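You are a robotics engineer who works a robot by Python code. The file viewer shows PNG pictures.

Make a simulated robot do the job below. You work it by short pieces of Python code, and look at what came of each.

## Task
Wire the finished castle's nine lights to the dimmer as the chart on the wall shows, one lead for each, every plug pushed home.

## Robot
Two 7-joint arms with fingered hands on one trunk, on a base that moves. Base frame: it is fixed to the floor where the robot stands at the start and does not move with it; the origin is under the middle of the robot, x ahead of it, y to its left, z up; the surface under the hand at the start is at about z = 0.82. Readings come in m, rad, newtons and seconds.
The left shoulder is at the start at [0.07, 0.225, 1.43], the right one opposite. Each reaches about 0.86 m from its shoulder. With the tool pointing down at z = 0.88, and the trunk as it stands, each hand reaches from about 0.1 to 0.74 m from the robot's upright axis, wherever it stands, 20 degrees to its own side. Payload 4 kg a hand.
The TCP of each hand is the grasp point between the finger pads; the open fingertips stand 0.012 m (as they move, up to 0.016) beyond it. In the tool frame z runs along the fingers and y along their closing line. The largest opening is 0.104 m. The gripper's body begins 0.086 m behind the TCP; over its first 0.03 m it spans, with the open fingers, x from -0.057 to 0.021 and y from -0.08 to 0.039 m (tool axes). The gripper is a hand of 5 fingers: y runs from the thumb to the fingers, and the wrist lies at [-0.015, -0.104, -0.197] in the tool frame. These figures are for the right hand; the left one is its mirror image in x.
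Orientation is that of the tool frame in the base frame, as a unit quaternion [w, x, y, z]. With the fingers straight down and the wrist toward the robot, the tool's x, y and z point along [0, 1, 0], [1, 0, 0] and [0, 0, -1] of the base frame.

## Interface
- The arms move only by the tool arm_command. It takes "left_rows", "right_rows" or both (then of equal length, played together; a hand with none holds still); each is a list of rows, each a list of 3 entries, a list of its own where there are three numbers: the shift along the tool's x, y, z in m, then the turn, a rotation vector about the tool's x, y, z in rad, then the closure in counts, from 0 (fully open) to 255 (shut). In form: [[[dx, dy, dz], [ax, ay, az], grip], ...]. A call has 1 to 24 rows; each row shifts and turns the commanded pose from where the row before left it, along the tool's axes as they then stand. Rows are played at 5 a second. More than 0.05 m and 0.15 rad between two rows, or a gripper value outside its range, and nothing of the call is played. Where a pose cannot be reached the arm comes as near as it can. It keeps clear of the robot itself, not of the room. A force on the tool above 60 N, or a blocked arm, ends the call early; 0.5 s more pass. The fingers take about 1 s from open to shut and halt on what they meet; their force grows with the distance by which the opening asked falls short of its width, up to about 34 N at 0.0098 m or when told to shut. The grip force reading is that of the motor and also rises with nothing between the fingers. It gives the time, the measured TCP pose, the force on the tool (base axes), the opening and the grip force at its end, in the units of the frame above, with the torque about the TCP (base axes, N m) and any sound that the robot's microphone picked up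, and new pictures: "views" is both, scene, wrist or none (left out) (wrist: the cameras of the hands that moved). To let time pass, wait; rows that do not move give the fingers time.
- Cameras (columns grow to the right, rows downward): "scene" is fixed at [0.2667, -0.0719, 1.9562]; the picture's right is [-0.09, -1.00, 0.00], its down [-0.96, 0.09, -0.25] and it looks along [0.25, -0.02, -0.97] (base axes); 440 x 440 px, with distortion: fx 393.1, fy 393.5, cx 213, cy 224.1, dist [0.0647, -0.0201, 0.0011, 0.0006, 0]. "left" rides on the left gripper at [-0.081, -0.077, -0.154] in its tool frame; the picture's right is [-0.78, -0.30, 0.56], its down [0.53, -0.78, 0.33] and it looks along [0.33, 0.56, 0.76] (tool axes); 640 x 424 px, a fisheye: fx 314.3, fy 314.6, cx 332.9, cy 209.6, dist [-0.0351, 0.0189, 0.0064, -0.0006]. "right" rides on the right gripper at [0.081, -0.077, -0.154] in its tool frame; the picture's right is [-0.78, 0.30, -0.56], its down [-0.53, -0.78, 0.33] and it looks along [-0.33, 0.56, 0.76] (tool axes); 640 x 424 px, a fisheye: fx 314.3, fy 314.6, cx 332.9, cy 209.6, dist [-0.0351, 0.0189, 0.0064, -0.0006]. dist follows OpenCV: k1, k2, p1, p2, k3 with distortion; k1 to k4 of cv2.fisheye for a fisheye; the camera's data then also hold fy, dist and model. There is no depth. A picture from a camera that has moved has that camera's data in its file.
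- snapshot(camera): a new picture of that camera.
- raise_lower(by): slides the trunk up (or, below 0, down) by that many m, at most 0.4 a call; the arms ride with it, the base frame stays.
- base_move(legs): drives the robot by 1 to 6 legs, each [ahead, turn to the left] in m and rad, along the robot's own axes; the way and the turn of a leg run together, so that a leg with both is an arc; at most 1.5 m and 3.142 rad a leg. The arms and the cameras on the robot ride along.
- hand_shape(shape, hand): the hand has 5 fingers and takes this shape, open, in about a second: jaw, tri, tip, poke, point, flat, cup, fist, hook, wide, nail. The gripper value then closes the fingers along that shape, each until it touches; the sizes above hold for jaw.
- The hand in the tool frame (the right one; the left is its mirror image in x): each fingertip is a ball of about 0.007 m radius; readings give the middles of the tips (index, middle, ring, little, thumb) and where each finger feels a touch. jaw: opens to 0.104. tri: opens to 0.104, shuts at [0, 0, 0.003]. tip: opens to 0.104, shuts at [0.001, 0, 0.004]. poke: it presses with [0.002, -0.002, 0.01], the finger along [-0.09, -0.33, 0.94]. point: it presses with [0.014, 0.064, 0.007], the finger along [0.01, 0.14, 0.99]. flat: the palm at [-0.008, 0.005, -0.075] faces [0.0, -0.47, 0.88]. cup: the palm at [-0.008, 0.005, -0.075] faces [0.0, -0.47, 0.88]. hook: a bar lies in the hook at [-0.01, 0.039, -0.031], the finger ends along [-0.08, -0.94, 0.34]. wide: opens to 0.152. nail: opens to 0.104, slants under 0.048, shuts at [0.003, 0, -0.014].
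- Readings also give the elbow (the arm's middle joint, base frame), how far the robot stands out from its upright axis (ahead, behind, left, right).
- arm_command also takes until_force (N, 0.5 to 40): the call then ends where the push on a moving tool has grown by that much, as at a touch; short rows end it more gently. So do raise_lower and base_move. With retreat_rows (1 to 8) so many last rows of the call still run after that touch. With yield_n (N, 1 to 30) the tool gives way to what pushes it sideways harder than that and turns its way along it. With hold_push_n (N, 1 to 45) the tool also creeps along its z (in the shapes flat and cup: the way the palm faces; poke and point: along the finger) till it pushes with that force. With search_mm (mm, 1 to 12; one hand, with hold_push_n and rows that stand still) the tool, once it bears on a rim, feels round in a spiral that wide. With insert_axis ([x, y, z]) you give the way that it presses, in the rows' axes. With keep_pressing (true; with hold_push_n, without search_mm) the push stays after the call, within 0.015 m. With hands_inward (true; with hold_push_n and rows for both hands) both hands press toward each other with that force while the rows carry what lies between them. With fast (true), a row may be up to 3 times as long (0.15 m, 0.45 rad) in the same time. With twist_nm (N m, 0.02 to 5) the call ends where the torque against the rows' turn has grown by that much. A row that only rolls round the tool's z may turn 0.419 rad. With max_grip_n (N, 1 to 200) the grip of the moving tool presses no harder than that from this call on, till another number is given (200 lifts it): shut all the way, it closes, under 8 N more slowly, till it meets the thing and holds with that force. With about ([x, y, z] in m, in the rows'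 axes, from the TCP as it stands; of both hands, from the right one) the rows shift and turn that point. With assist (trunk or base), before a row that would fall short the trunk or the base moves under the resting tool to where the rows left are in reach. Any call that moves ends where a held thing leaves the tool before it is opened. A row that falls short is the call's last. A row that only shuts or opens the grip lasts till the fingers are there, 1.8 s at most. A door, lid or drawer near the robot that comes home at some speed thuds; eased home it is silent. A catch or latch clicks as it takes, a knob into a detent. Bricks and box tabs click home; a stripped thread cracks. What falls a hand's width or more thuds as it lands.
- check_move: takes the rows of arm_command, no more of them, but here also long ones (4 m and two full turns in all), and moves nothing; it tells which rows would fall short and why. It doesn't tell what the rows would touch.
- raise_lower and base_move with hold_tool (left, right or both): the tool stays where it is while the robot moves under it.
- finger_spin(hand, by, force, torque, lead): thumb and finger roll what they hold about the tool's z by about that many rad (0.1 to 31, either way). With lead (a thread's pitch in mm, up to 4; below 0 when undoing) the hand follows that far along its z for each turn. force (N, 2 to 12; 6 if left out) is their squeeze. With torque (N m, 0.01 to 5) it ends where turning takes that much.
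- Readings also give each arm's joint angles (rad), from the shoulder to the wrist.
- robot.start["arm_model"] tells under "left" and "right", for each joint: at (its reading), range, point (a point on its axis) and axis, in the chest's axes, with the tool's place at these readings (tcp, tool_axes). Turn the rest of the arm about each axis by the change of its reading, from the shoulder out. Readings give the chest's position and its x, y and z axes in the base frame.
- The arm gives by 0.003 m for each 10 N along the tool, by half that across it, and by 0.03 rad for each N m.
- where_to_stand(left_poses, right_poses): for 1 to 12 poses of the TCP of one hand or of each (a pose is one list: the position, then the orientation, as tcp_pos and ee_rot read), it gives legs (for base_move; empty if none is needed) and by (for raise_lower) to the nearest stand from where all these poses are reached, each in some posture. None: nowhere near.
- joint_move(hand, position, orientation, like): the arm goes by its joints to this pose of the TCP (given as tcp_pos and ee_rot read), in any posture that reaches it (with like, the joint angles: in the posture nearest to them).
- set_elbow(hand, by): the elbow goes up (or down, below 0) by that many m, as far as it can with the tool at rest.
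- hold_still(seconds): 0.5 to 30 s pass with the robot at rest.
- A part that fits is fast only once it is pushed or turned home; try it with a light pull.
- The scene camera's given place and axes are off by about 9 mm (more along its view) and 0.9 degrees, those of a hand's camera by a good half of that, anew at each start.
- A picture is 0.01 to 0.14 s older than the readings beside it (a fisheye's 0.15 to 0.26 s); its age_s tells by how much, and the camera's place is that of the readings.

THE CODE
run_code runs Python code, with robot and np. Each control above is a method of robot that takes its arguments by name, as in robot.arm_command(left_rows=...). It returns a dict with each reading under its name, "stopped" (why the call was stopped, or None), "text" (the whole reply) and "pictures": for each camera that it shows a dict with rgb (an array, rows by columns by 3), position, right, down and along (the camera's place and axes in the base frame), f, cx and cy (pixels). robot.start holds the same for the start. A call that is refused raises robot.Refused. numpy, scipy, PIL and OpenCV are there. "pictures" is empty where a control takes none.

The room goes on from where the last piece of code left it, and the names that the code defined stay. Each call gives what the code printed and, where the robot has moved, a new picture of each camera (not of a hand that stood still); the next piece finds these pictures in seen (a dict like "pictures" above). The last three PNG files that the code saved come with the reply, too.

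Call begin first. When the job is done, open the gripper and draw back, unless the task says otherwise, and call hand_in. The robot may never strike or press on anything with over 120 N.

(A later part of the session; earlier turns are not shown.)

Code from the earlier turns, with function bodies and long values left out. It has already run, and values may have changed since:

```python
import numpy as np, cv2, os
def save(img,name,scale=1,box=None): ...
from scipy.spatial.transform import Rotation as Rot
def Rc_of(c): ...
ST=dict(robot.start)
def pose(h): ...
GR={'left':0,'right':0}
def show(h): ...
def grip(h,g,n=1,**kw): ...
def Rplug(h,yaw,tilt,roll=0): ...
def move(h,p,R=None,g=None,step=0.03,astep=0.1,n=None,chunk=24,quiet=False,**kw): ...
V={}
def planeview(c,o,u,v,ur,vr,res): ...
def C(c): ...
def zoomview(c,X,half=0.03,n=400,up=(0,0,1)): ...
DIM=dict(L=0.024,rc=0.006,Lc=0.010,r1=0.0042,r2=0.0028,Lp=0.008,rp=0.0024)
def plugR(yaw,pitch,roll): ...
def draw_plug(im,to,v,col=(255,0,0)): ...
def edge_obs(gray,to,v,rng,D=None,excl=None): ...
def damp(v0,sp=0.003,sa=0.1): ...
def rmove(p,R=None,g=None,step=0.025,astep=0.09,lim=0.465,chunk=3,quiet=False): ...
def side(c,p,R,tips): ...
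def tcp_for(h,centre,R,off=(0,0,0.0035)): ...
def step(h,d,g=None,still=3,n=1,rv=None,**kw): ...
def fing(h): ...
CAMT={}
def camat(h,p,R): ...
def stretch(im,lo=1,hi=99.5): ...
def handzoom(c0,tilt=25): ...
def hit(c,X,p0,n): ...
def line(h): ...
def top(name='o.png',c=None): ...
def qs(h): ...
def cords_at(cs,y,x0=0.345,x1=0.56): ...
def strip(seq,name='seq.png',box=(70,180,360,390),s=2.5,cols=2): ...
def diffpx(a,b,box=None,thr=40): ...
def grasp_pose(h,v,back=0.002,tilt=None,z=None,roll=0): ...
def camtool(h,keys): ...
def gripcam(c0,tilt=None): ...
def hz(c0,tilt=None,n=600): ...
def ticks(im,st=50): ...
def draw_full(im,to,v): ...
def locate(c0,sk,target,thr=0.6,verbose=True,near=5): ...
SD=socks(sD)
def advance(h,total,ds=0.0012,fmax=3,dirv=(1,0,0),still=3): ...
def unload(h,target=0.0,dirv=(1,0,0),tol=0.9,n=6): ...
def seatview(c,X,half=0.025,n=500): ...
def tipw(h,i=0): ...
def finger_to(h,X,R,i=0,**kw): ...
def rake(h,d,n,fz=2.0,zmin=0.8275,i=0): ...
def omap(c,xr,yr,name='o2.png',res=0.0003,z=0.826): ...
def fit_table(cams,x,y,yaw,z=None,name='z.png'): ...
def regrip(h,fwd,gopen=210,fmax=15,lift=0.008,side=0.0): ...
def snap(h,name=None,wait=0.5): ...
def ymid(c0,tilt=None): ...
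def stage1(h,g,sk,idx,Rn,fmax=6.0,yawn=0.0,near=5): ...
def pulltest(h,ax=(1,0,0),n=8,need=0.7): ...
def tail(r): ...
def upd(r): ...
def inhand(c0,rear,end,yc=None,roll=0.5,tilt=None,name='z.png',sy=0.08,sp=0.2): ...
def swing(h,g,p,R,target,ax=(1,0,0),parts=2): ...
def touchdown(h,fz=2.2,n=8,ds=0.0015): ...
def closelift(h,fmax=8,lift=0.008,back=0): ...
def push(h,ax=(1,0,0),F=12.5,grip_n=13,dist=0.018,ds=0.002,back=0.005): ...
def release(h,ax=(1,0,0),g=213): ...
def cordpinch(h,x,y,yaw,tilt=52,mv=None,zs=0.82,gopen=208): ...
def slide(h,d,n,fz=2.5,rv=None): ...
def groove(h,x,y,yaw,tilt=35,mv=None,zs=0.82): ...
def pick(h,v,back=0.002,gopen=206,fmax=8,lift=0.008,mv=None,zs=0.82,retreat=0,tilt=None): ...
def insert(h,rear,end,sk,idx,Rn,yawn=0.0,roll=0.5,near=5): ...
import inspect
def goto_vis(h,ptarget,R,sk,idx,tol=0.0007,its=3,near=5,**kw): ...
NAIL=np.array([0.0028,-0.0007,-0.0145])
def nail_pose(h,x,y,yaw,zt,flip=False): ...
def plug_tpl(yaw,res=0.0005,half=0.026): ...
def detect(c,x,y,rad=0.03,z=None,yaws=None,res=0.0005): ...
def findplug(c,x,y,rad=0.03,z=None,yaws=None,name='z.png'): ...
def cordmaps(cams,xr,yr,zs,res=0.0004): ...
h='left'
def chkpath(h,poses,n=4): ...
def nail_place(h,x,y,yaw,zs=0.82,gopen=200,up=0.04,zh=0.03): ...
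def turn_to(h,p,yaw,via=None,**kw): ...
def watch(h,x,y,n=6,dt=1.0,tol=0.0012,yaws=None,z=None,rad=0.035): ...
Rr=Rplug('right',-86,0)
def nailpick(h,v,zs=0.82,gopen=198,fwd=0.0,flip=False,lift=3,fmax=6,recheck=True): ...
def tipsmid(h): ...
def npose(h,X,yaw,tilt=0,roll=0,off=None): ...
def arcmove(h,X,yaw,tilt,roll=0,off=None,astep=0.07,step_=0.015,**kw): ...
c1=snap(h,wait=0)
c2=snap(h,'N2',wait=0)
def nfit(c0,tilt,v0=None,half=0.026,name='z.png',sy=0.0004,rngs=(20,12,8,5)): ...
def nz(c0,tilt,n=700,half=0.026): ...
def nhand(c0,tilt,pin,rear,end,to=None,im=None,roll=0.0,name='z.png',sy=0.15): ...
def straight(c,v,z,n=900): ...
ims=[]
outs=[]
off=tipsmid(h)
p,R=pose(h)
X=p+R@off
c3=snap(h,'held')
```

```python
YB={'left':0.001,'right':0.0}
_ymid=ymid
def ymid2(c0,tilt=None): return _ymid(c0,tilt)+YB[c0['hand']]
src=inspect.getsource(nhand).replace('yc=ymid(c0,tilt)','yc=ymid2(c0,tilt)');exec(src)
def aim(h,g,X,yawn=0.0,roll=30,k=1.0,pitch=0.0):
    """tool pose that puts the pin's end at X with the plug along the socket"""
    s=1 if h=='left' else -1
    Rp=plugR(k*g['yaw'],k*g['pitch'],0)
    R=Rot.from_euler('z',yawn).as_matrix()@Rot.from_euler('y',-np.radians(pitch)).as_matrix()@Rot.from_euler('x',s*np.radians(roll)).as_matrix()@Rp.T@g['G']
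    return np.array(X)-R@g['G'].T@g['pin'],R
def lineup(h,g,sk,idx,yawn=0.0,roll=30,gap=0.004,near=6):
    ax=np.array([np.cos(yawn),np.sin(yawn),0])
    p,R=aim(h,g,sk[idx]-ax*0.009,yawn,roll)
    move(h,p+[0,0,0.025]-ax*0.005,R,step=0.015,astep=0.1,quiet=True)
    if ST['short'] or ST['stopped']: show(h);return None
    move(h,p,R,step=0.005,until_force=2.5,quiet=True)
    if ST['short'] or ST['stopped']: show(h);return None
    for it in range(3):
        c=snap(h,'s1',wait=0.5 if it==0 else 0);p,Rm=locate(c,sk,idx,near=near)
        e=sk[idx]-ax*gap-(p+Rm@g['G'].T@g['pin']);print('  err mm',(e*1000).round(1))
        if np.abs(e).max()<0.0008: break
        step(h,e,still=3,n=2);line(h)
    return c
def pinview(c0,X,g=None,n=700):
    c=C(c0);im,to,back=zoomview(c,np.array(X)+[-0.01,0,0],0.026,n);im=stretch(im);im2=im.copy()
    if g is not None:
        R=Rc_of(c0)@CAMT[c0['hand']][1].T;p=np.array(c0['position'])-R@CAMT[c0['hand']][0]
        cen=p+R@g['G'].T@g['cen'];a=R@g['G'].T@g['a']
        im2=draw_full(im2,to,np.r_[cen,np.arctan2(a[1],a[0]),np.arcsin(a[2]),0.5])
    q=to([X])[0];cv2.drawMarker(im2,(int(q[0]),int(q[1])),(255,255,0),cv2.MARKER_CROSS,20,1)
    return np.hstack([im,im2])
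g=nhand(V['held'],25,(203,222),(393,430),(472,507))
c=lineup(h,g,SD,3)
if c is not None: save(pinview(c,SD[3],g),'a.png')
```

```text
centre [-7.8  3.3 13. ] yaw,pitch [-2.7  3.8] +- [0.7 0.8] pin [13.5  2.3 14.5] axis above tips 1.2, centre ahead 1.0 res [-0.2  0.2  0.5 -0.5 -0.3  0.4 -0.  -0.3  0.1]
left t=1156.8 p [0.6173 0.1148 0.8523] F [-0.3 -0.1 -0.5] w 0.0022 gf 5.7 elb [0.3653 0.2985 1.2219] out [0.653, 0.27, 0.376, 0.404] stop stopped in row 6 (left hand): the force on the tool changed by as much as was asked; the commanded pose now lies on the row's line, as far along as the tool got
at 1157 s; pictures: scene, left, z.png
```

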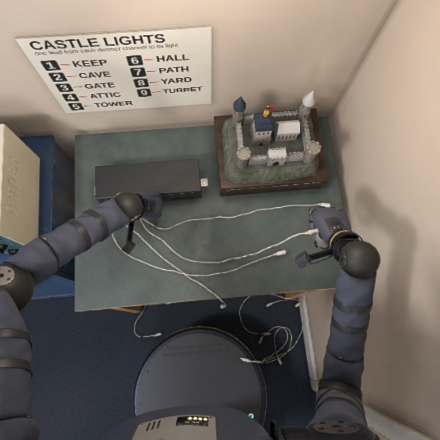

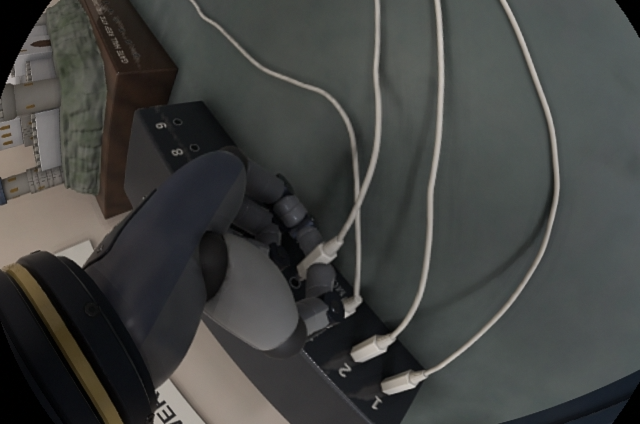

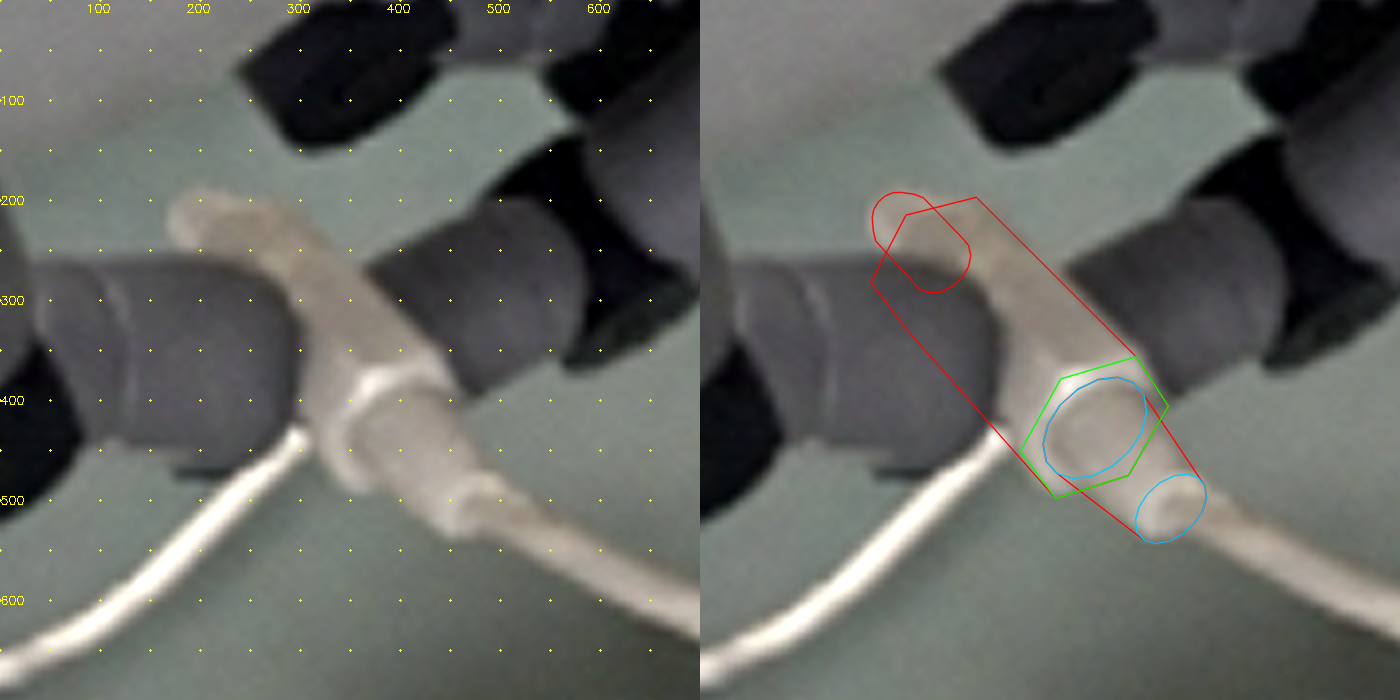

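```python
step(h,[0,0,0],still=4);line(h);fing(h)
c=snap(h,'s1',wait=0);p,Rm=locate(c,SD,3,near=6)
print((SD[3]-(p+Rm@g['G'].T@g['pin']))*1000)
save(pinview(c,SD[3],g),'a.png')
```

```text
p [0.6151 0.1155 0.8533] F [0.08, -0.11, -0.22] T [-0.03, 0.02, 0.0] w 0.0022 gf 5.7 
  w 0.0022 gf 5.7 idx [-0.0047, 0.0061, -0.0136] th [-0.0044, -0.0104, -0.0148] touch [[-0.0033, 0.0033, -0.0135], None, None, None, [-0.0032, -0.0072, -0.0158]] F [0.08, -0.11, -0.22]
  rings [(8, 0.82), (9, 0.77)] shift [-0.9341 -0.0889 -1.139 ] res 0.1
[10.5916 -0.1858 -2.8286]
at 1161 s; pictures: scene, a.png
```

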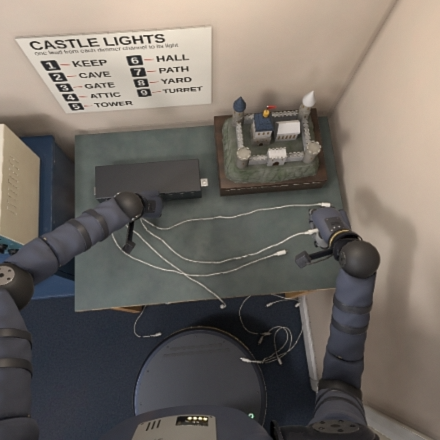

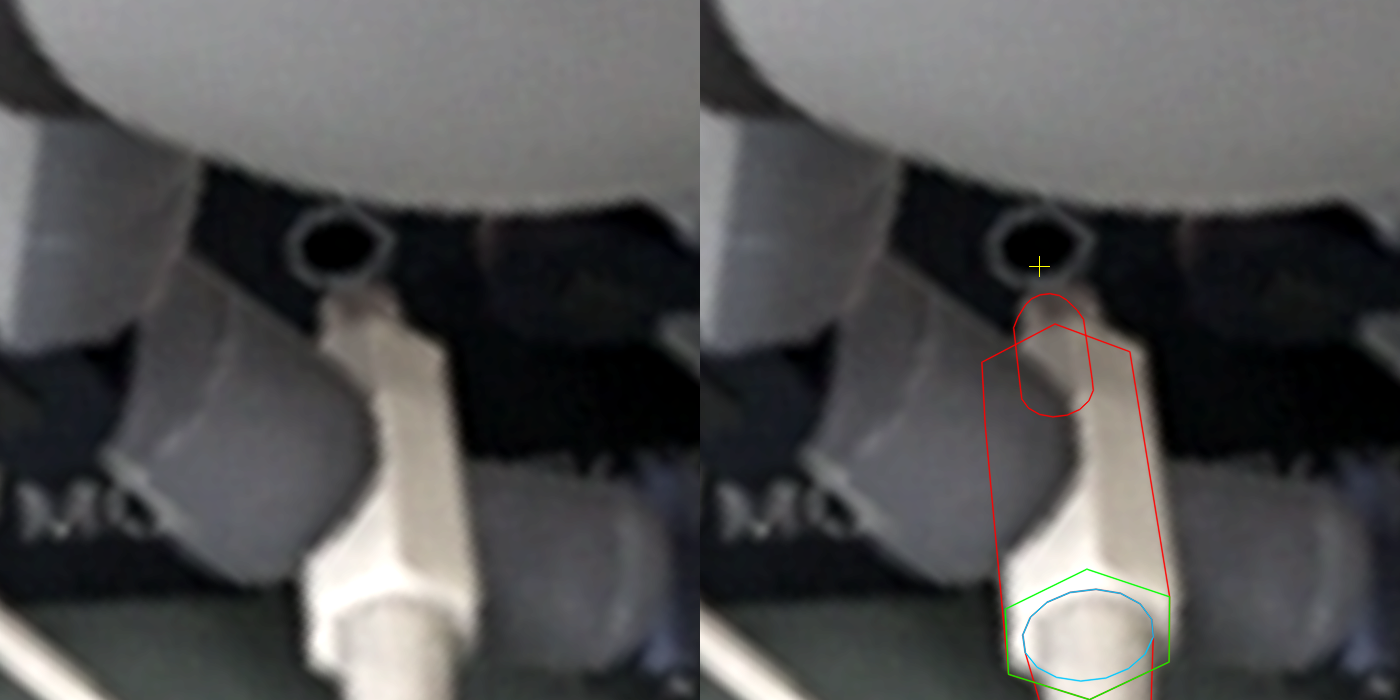

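```python
def toolpose(c0):
    h=c0['hand'];R=Rc_of(c0)@CAMT[h][1].T;return np.array(c0['position'])-R@CAMT[h][0],R
def wz(c0,tilt,n=700,half=0.028):
    """upright zoom on the pinch; `to` takes grip-frame points"""
    h=c0['hand'];G=Rplug(h,0,tilt);p,R=toolpose(c0);X=p+R@(NAIL*[-1 if h=='left' else 1,1,1])+R@G.T@np.array([0.003,0,0])
    im,to,back=zoomview(C(c0),X,half,n)
    return stretch(im),(lambda Y:to(p+np.array(Y,float).reshape(-1,3)@(R@G.T).T)),to
for it in range(2):
    c=snap(h,'s1',wait=0);p,Rm=locate(c,SD,3,near=6)
    e=SD[3]-np.array([0.005,0,0])-(p+Rm@g['G'].T@g['pin']);print('  err mm',(e*1000).round(1))
    step(h,e,still=3,n=2);line(h)
c=snap(h,'s1',wait=0);im,to,tow=wz(c,25);save(ticks(im),'a.png')
```

```text
rings [(8, 0.82), (9, 0.77)] shift [-0.9341 -0.0889 -1.139 ] res 0.1
  err mm [ 5.6 -0.2 -2.8]
  p [0.6193 0.1132 0.8513] F [-4.2, 1.23, 4.03] T [-0.22, -0.2, -0.1] w 0.0023 gf 6.1 
  rings [(8, 0.82), (9, 0.83)] shift [-0.3756  0.2605 -1.8774] res 0.5
  err mm [ 1.7  1.1 -1.8]
  p [0.6182 0.1129 0.8507] F [-6.79, 0.84, 6.37] T [-0.3, -0.38, -0.22] w 0.0023 gf 5.8
at 1168 s; pictures: scene, left, a.png
```

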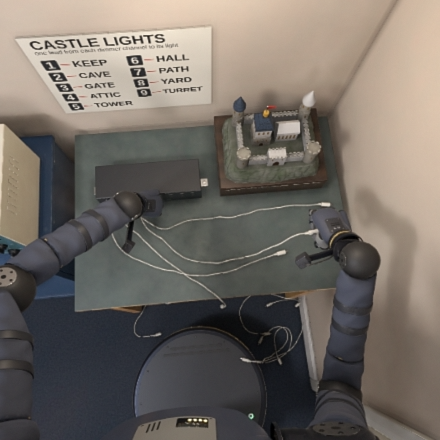

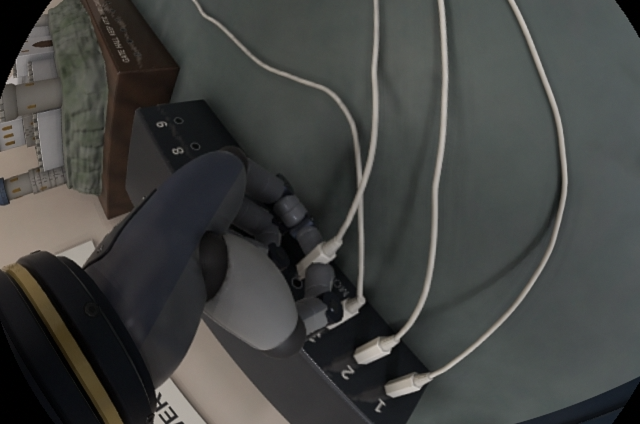

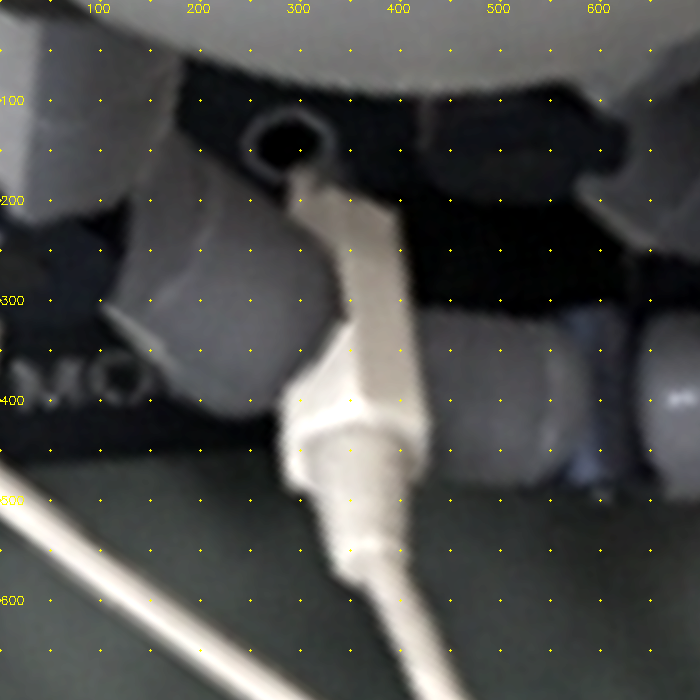

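```python
fing(h);print(ST[h+'_fingertips']);t=ST[h+'_touch'];p,R=pose(h)
for i,q in enumerate(t):
    if q is not None: print(i,q,p+R@np.array(q), Rplug(h,0,0)@(np.array(q)-tipsmid(h)))
step(h,[-0.008,0,0.003],n=2);line(h)
print(np.array(ST[h+'_fingertips']))
```

```text
w 0.0023 gf 5.8 idx [-0.0047, 0.0061, -0.0136] th [-0.0019, -0.0108, -0.0156] touch [[-0.0031, 0.0038, -0.0144], None, [0.0359, 0.0171, -0.0338], [0.0409, 0.0122, -0.0412], [-0.002, -0.0084, -0.0162]] F [-6.79, 0.84, 6.37]
[[-0.0047, 0.0061, -0.0136], [0.008, -0.0021, -0.058], [0.0255, -0.0034, -0.0667], [0.0372, -0.0061, -0.0708], [-0.0019, -0.0108, -0.0156]]
0 [-0.0031, 0.0038, -0.0144] [0.6101 0.1033 0.8593] [ 0.0002 -0.0062 -0.0002]
2 [0.0359, 0.0171, -0.0338] [0.6395 0.0767 0.8817] [ 0.0392 -0.0194  0.0192]
3 [0.0409, 0.0122, -0.0412] [0.6412 0.0768 0.8918] [ 0.0442 -0.0145  0.0266]
4 [-0.002, -0.0084, -0.0162] [0.6099 0.1129 0.8671] [0.0013 0.006  0.0016]
  p [0.6144 0.1158 0.8509] F [-0.11, -0.28, 1.33] T [-0.08, -0.02, 0.0] w 0.0022 gf 6.0 
[[-0.0039  0.0063 -0.0132]
 [ 0.008  -0.0021 -0.058 ]
 [ 0.0248 -0.0044 -0.0653]
 [ 0.0366 -0.0061 -0.0703]
 [-0.0022 -0.0096 -0.0151]]
at 1172 s; pictures: scene, left
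```

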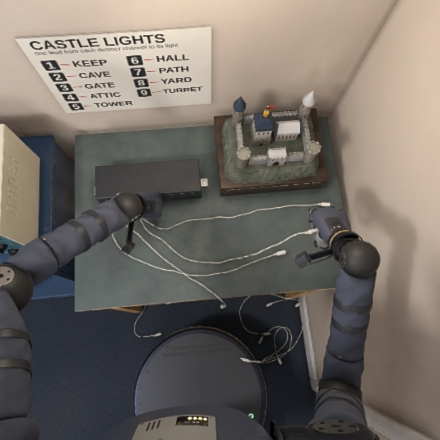

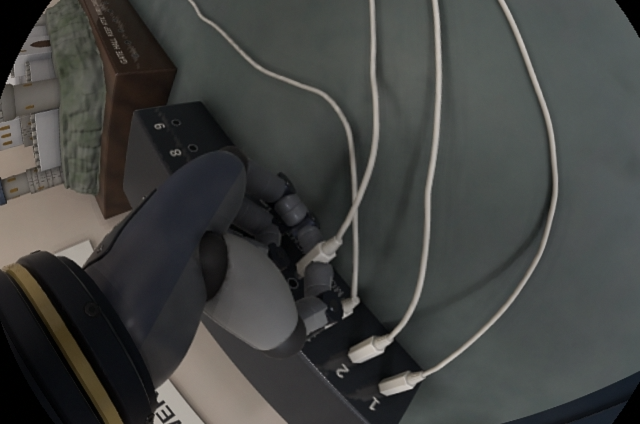

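```python
step(h,[-0.015,0,0.02],n=4,still=0)
off=tipsmid(h)
arcmove(h,[0.55,0.05,0.875],5,25,15,off=off,astep=0.1)
arcmove(h,[0.525,0.02,0.84],10,25,0,off=off,astep=0.1)
def down_to_touch(h,dz=0.02,f=2.2):
    for k in range(3):
        move(h,pose(h)[0]+[0,0,-dz],step=0.0025,until_force=f,quiet=True);step(h,[0,0,0],still=3);line(h)
        if ST[h+'_mean force'][2]>0.6 or min(tipw(h,0)[2],tipw(h,4)[2])<down_to_touch.zs+0.007: break
down_to_touch.zs=0.82
down_to_touch(h)
p,R=pose(h);X=p+R@off;print(X)
grip(h,222,2);print(ST[h+'_grip_width'])
a=np.array([np.cos(np.radians(10)),np.sin(np.radians(10)),0])
arcmove(h,X-a*0.004+[0,0,0.001],10,52,off=off,astep=0.07)
down_to_touch(h,0.006);print(tipw(h,0),tipw(h,4))
c=snap(h,'pre',wait=0);save(ticks(nz(c,52)[0]),'a.png')
```

```text
p [0.5333 0.0193 0.8175] F [-0.09, -0.11, 0.9] T [-0.01, -0.01, 0.0] w 0.0018 gf 6.0 
[0.5244 0.0194 0.829 ]
0.0125
  p [0.5326 0.0185 0.8219] F [0.03, -0.12, 1.2] T [0.01, 0.01, 0.01] w 0.014 gf 0.1 
[0.5217 0.0028 0.8282] [0.5161 0.0305 0.8293]
at 1190 s; pictures: scene, left, a.png
```

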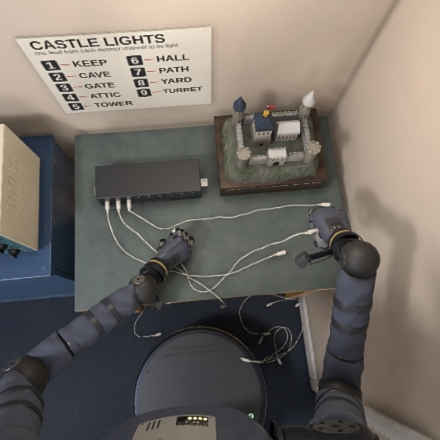

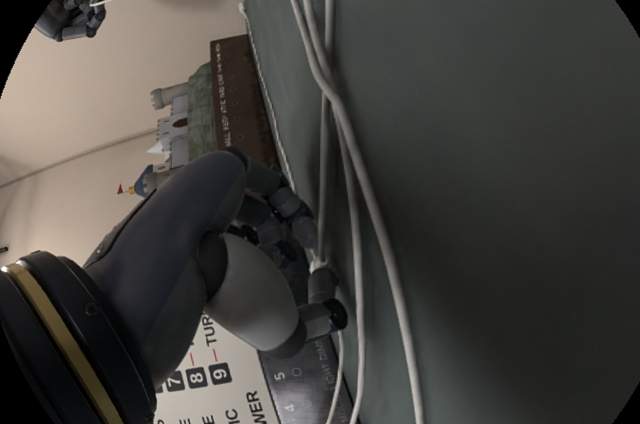

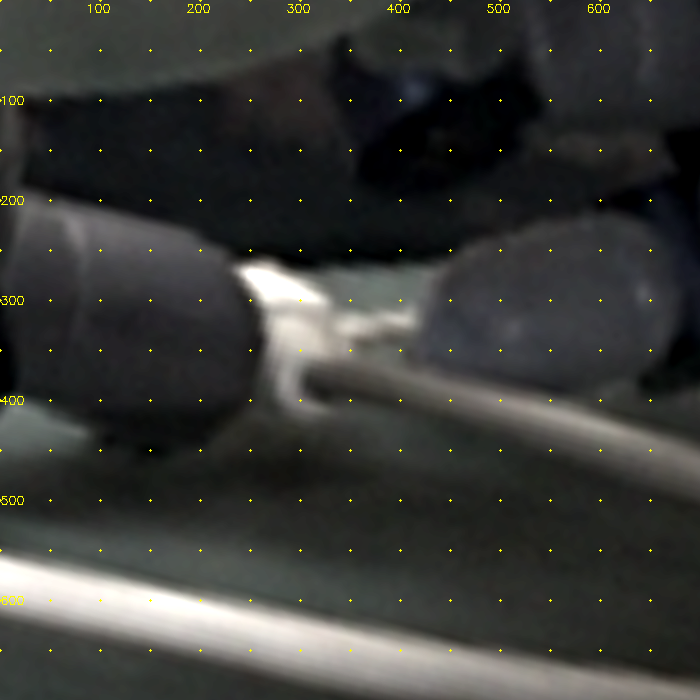

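```python
p,R=pose(h);X=p+R@off
arcmove(h,X+[0,0,0.02],10,40,off=off,astep=0.08)
grip(h,198,1)
c=snap(h,'N1');v=findplug(c,0.535,0.025,rad=0.03)
omap(c,(0.48,0.60),(-0.04,0.08),res=0.0002);
```

```text
match 0.74 at 0.5465 0.0200 168
plug [0.5368 0.0211 0.8265] [174.6   0.    0. ] n [24] med 0.41
at 1195 s; pictures: scene, left, z.png, o2.png
```

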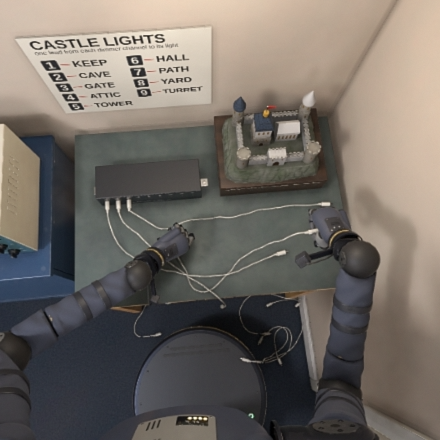

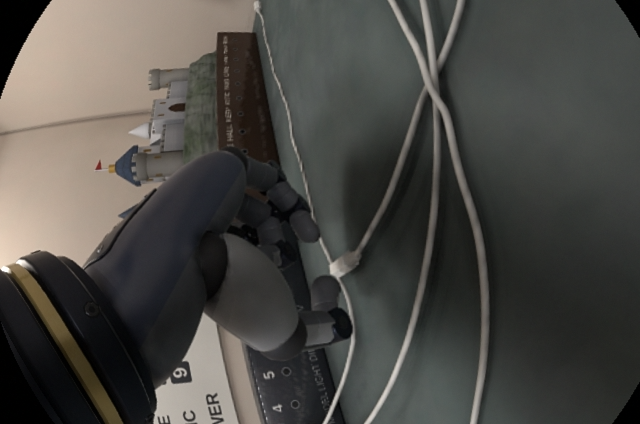

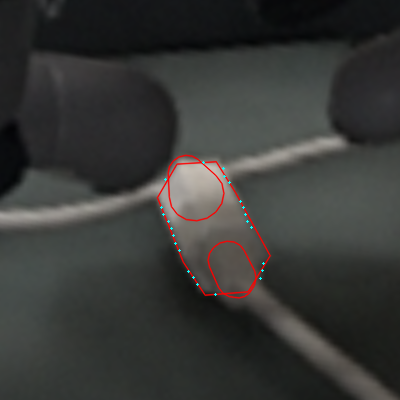

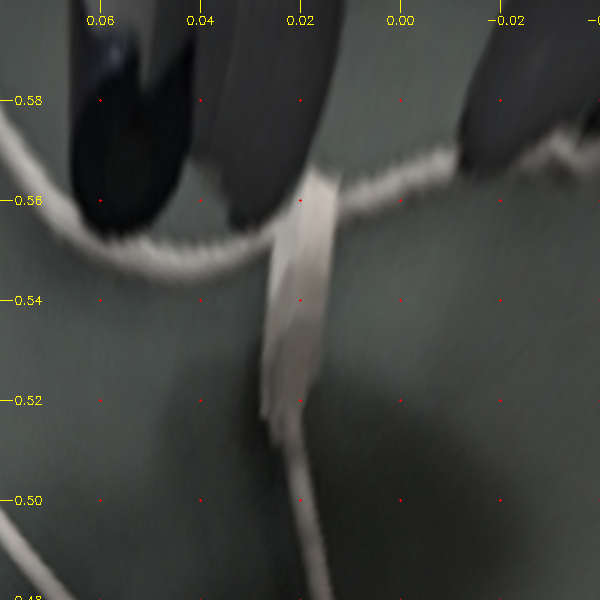

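```python
NT=44
def npick(h,v,zs=0.82,tilt=None,back=0.005,gopen=203,fmax=7,lift=0.02,recheck=True):
    tilt=NT if tilt is None else tilt
    def where(v,z): return np.r_[v[:2]-back*np.array([np.cos(v[3]),np.sin(v[3])]),z]
    GR[h]=gopen
    arcmove(h,where(v,zs+0.026),np.degrees(v[3]),tilt,astep=0.12,step_=0.02)
    if ST['short'] or ST['stopped']: show(h);return False
    if recheck:
        c=snap(h,'N1');v2=fit_table([c],v[0],v[1],np.degrees(v[3]),z=zs+0.0062,name='z.png')
        if np.linalg.norm(v2[:2]-v[:2])<0.012: v=v2
        arcmove(h,where(v,zs+0.018),np.degrees(v[3]),tilt)
    for k in range(3):
        arcmove(h,where(v,zs+0.002),np.degrees(v[3]),tilt,step_=0.003,until_force=2.5)
        step(h,[0,0,0],still=3)
        if ST[h+'_mean force'][2]>0.7: break
    line(h);print('  tips',tipw(h,0),tipw(h,4),ST.get(h+'_touch'))
    if ST[h+'_mean force'][2]<1.8: step(h,[0,0,-0.0007],still=2);line(h)
    c=snap(h,'pre',wait=0)
    grip(h,255,3,max_grip_n=fmax);line(h)
    step(h,[0,0,lift],n=max(2,int(lift/0.005)),still=3);line(h);fing(h)
    c2=snap(h,'held',wait=0)
    save(np.hstack([ticks(nz(c,tilt)[0]),ticks(nz(c2,tilt)[0])]),'n.png')
    t=ST.get(h+'_touch')
    return bool(t and t[0] is not None and t[4] is not None and np.linalg.norm(np.array(ST[h+'_fingertips'][0])-ST[h+'_fingertips'][4])>0.0165)
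v=fit_table([c],0.539,0.021,-3)
print(npick(h,v))
```

```text
plug [0.5376 0.021  0.8265] [-5.3  0.   0. ] n [28] med 0.32
plug [0.5363 0.0204 0.8262] [-5.1  0.   0. ] n [33] med 0.29
  p [0.5436 0.0196 0.8212] F [-0.45, -0.31, 0.72] T [0.02, 0.03, 0.02] w 0.021 gf 0.0 
  tips [0.5304 0.0025 0.83  ] [0.5327 0.0383 0.8298] [None, None, None, None, [-0.0093, -0.0128, -0.0082]]
  p [0.5432 0.0186 0.82  ] F [-0.06, 0.26, 2.44] T [0.01, 0.07, 0.02] w 0.0215 gf 0.0 
  p [0.5432 0.0174 0.8201] F [0.34, -0.84, 2.96] T [0.01, 0.03, 0.01] w 0.0094 gf 7.0 
  p [0.5437 0.0189 0.8382] F [0.23, 0.26, 0.09] T [0.02, 0.01, -0.05] w 0.0071 gf 3.2 
  w 0.0071 gf 3.2 idx [-0.0032, 0.0101, -0.013] th [-0.0019, -0.0129, -0.0144] touch [[-0.0017, 0.0053, -0.0108], None, None, None, [-0.0016, -0.0072, -0.0119]] F [0.23, 0.26, 0.09]
True
at 1209 s; pictures: scene, left, z.png, n.png
```

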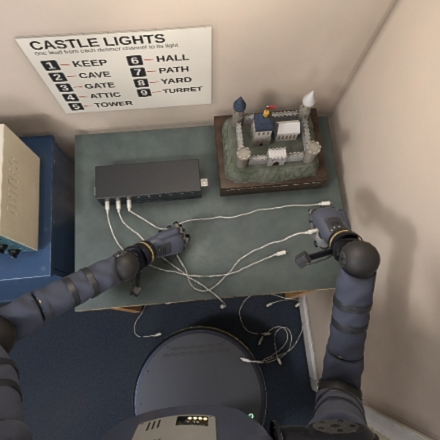

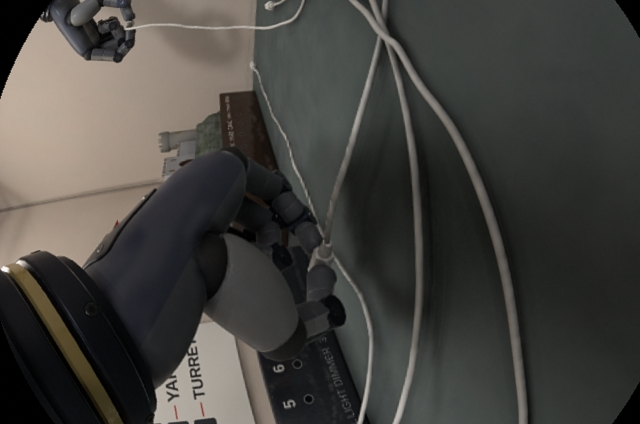

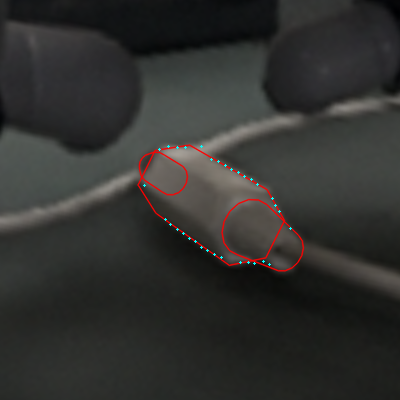

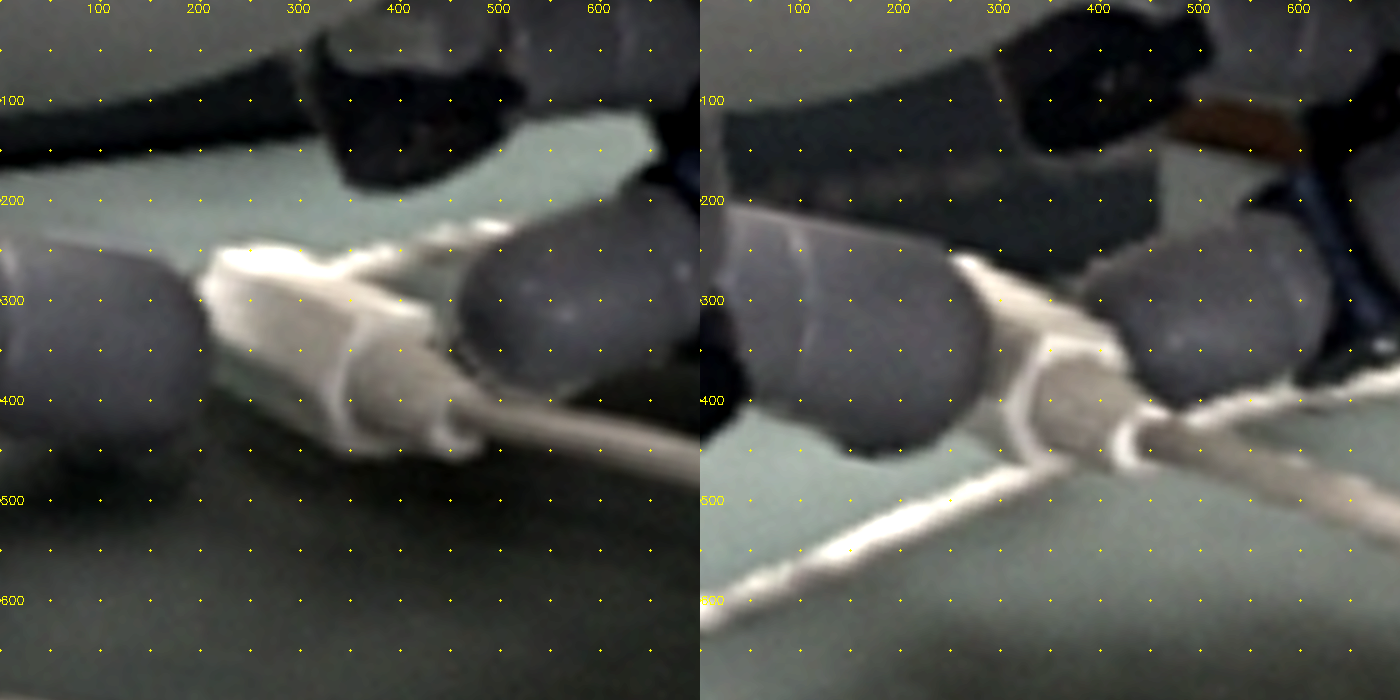

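```python
g=nhand(V['held'],NT,None,(373,402),(443,438),sy=0.1)
c=lineup(h,g,SD,3,roll=28,gap=0.006)
if c is None: step(h,[0,0,0],still=4);line(h);fing(h);c=snap(h,'s1',wait=0)
save(pinview(c,SD[3],g),'a.png')
```

```text
centre [-6.5  2.1  6.3] yaw,pitch [-0.3 -0.1] +- [2.5 2.4] pin [14.8  2.   6.2] axis above tips -1.8, centre ahead 4.9 res [-0.  -0.   0.   0.  -0.  -0.1 -0. ]
left t=1213.9 p [0.598  0.0955 0.8718] F [-0.3  0.5 -0.2] w 0.0 gf 3.3 elb [0.3361 0.363  1.2116] out [0.611, 0.27, 0.439, 0.404] stop stopped in row 9 (left hand): the held thing left the tool; the commanded pose is now the measured one
  p [0.5974 0.0944 0.8735] F [0.13, -0.01, 0.08] T [0.0, -0.02, 0.02] w 0.0 gf 6.8 
  w 0.0 gf 6.8 idx [-0.004, 0.0031, -0.014] th [-0.0033, -0.0064, -0.0159] touch None F [0.13, -0.01, 0.08]
at 1216 s; pictures: scene, left, z.png, a.png
```

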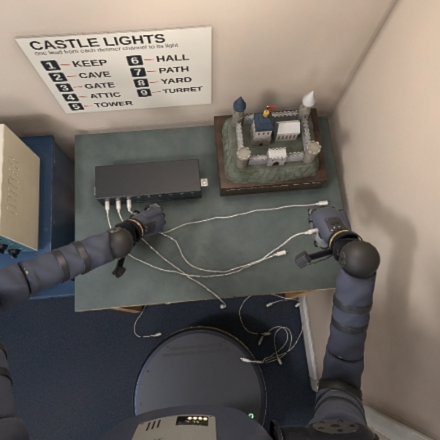

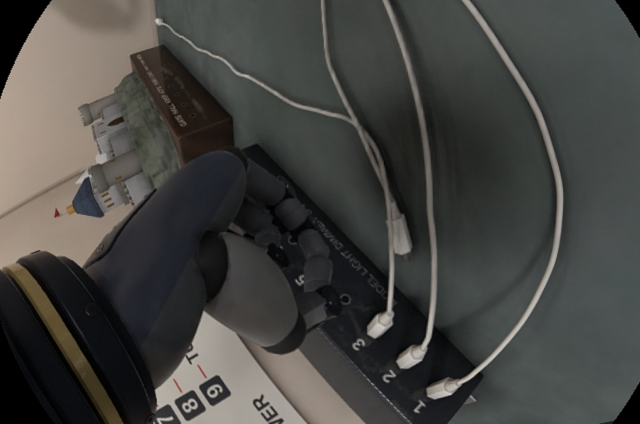

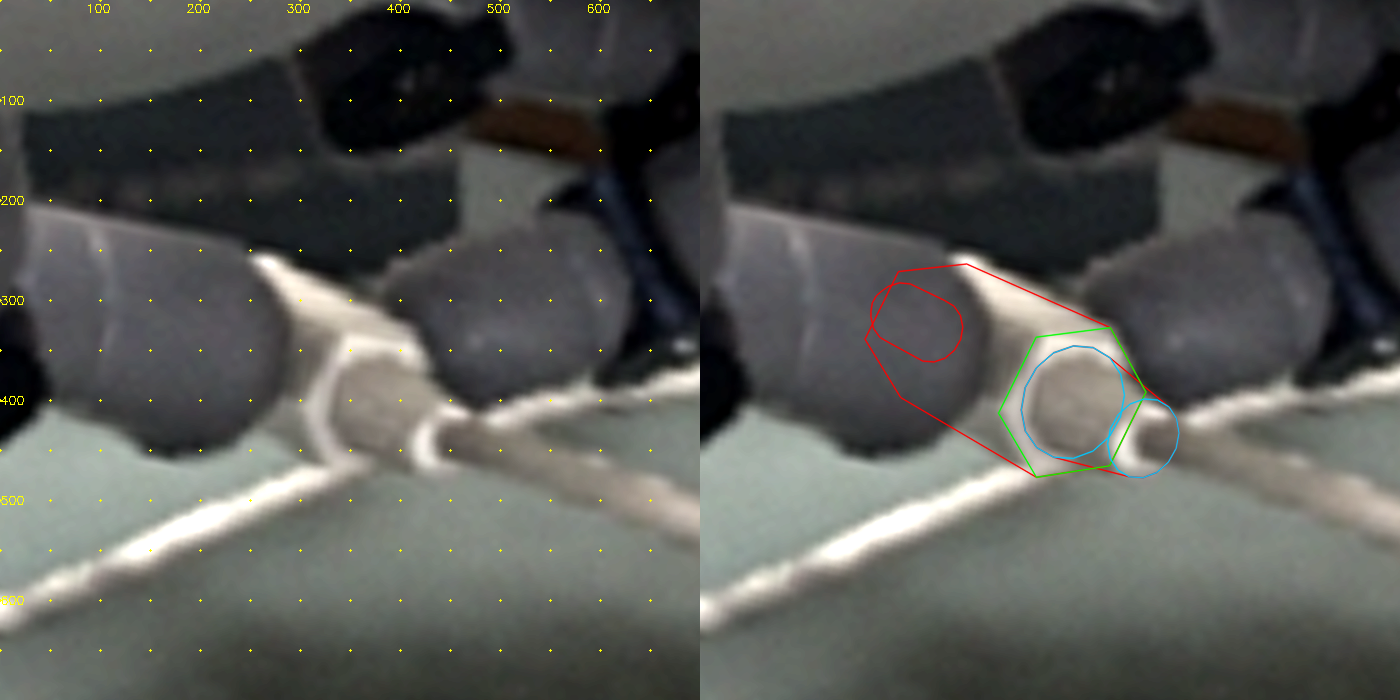

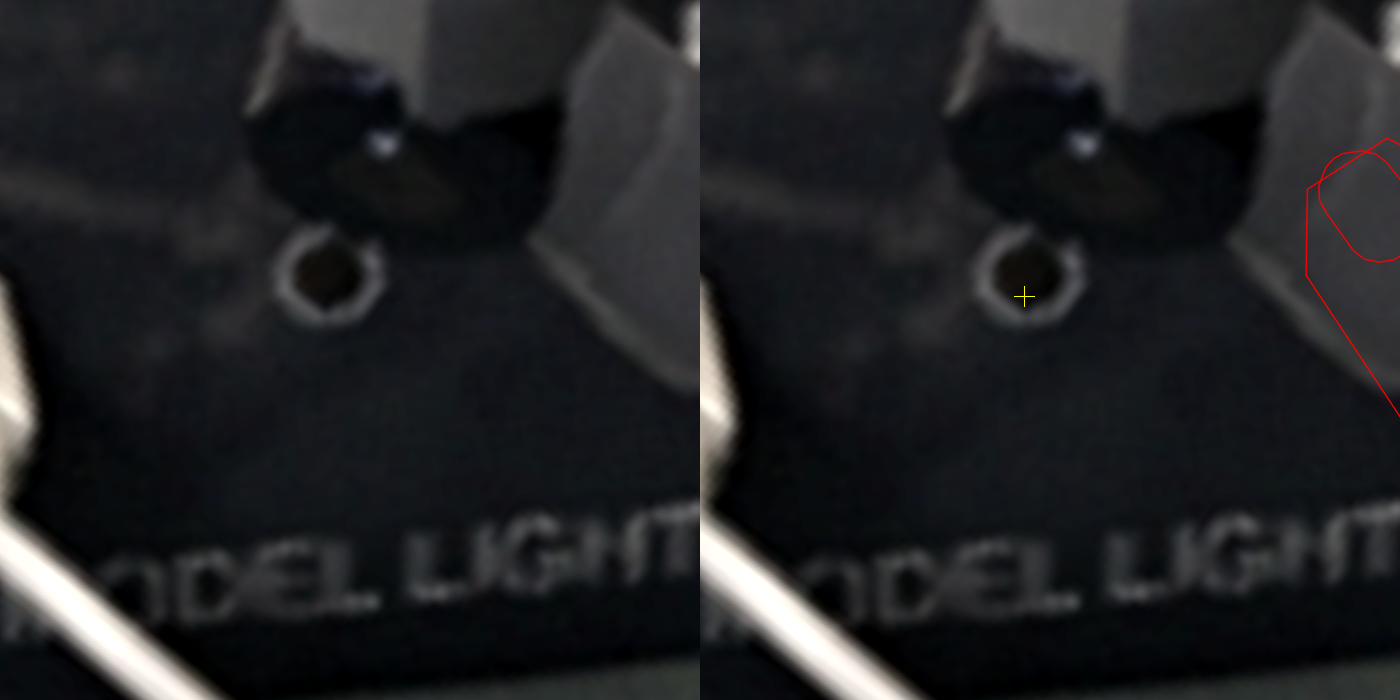

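```python
move('left',[0.55,0.10,0.93],Rplug('left',40,0),step=0.02,astep=0.12,g=198)
c=snap('left');a=omap(c,(0.50,0.65),(-0.02,0.18),res=0.0003)
rmove([0.42,-0.375,1.12],Rr,step=0.012,chunk=4,quiet=True);fing('right')
c=snap('left',wait=1);b=omap(c,(0.45,0.60),(-0.07,0.13),res=0.0003)
save(np.hstack([a,b]),'o2.png');top();
```

```text
left t=1221.2 p [0.5488 0.1024 0.9306] F [-0.7 -0.2 -0.9] w 0.0227 gf 0.1 elb [0.3086 0.4183 1.2242] out [0.612, 0.27, 0.486, 0.404] stop None
!! right hand out of reach, approached as far as the arm can: row 1
  lowered elbow [0.1409, -0.3658, 1.0625]
right t=1227.9 p [ 0.4201 -0.374   1.1183] F [ 0.3 -0.1  0.2] w 0.0069 gf 7.4 elb [ 0.1409 -0.3658  1.0625] out [0.613, 0.27, 0.487, 0.446] stop None
  w 0.0069 gf 7.4 idx [0.0035, 0.0095, -0.0138] th [0.0042, -0.013, -0.0146] touch [[0.0033, 0.0048, -0.0146], None, None, None, [0.0031, -0.0071, -0.0142]] F None
Traceback (most recent call last):
  File "code138", line 5, in <module>
    save(np.hstack([a,b]),'o2.png');top();
         ~~~~~~~~~^^^^^^^
ValueError: all the input array dimensions except for the concatenation axis must match exactly, but along dimension 0, the array at index 0 has size 501 and the array at index 1 has size 500
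at 1230 s; pictures: scene, right, left, o2.png
```

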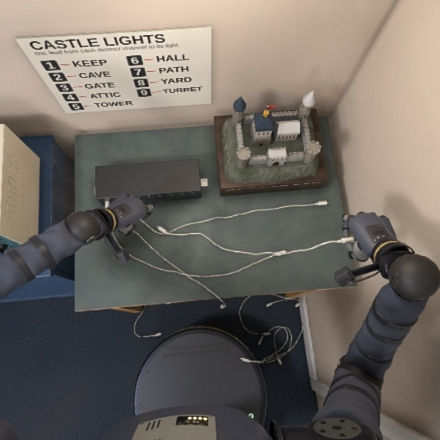

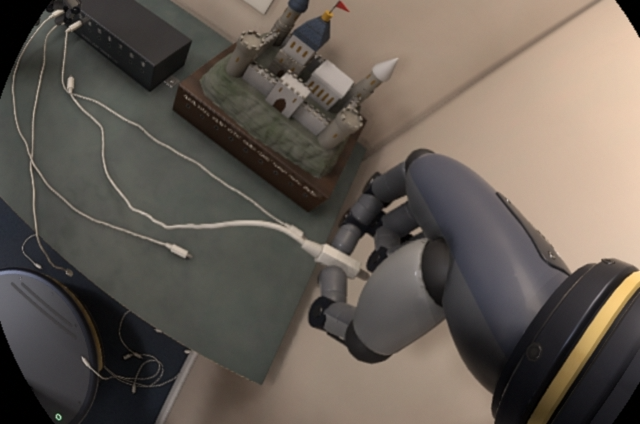

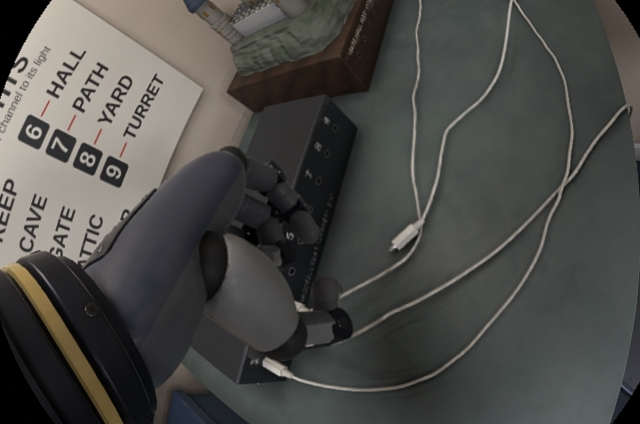

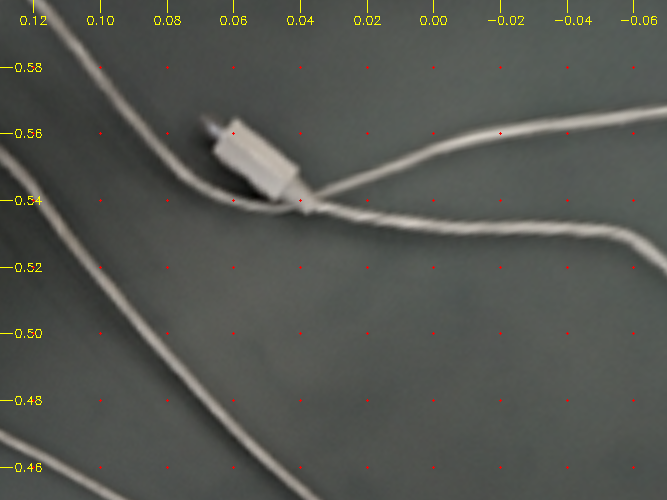

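```python
h='left'
rmove([0.47,-0.35,1.03],Rr,step=0.015,chunk=4,quiet=True)
c=snap(h,'N1');v=findplug(c,0.552,0.053)
ok=nailpick(h,v);print(ok)
if ok:
    c1=nail_place(h,0.50,0.012,15,gopen=205,up=0.05)
    upd(robot.hand_shape(shape='tip',hand=h));grip(h,206,2)
    c,d,still=watch(h,0.50,0.012,n=4);v=fit_table([c],*d[1:]);print(still)
```

```text
right t=1235.1 p [ 0.4717 -0.3516  1.0296] F [-0.3 -0.2 -0.3] w 0.0069 gf 7.0 elb [ 0.1091 -0.3618  1.0537] out [0.612, 0.27, 0.486, 0.429] stop None
  match 0.90 at 0.5525 0.0525 54
plug [0.5521 0.0522 0.8265] [53.2  0.   0. ] n [56] med 0.69
  recheck [ 0.7802  0.5506  0.0522 56.    ]
  tips [0.5671 0.0405 0.829 ] [0.5356 0.0617 0.8301] [[-0.0063, 0.0144, -0.0069], None, None, None, None] [-0.2, 0.6, 0.0]
  p [0.5548 0.0535 0.8118] F [-0.37, 0.37, 3.2] T [-0.05, -0.02, 0.02] w 0.007 gf 5.7 
  p [0.554  0.055  0.8365] F [-0.04, 0.07, -0.27] T [-0.01, 0.03, 0.01] w 0.0071 gf 6.0 
  w 0.0071 gf 6.0 idx [-0.0044, 0.0084, -0.0144] th [-0.0031, -0.0129, -0.0153] touch [[-0.0035, 0.004, -0.0145], None, None, None, [-0.0032, -0.0081, -0.0149]] F [-0.04, 0.07, -0.27]
True
left t=1252.3 p [0.503  0.0117 0.8134] F [-0.1  0.  -0.1] w 0.0072 gf 6.4 elb [0.3235 0.3248 1.1682] out [0.57, 0.27, 0.4, 0.429] stop stopped in row 7 (left hand): the force on the tool changed by as much as was asked; the commanded pose now lies on the row's line, as far along as the tool got
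  t 1261 match 0.72 0.5075 0.0230 48
  t 1262 match 0.71 0.5075 0.0225 48
plug [0.5115 0.0263 0.8265] [44.6  0.   0. ] n [41] med 0.56
True
at 1263 s; pictures: scene, right, left, n.png, z.png
```

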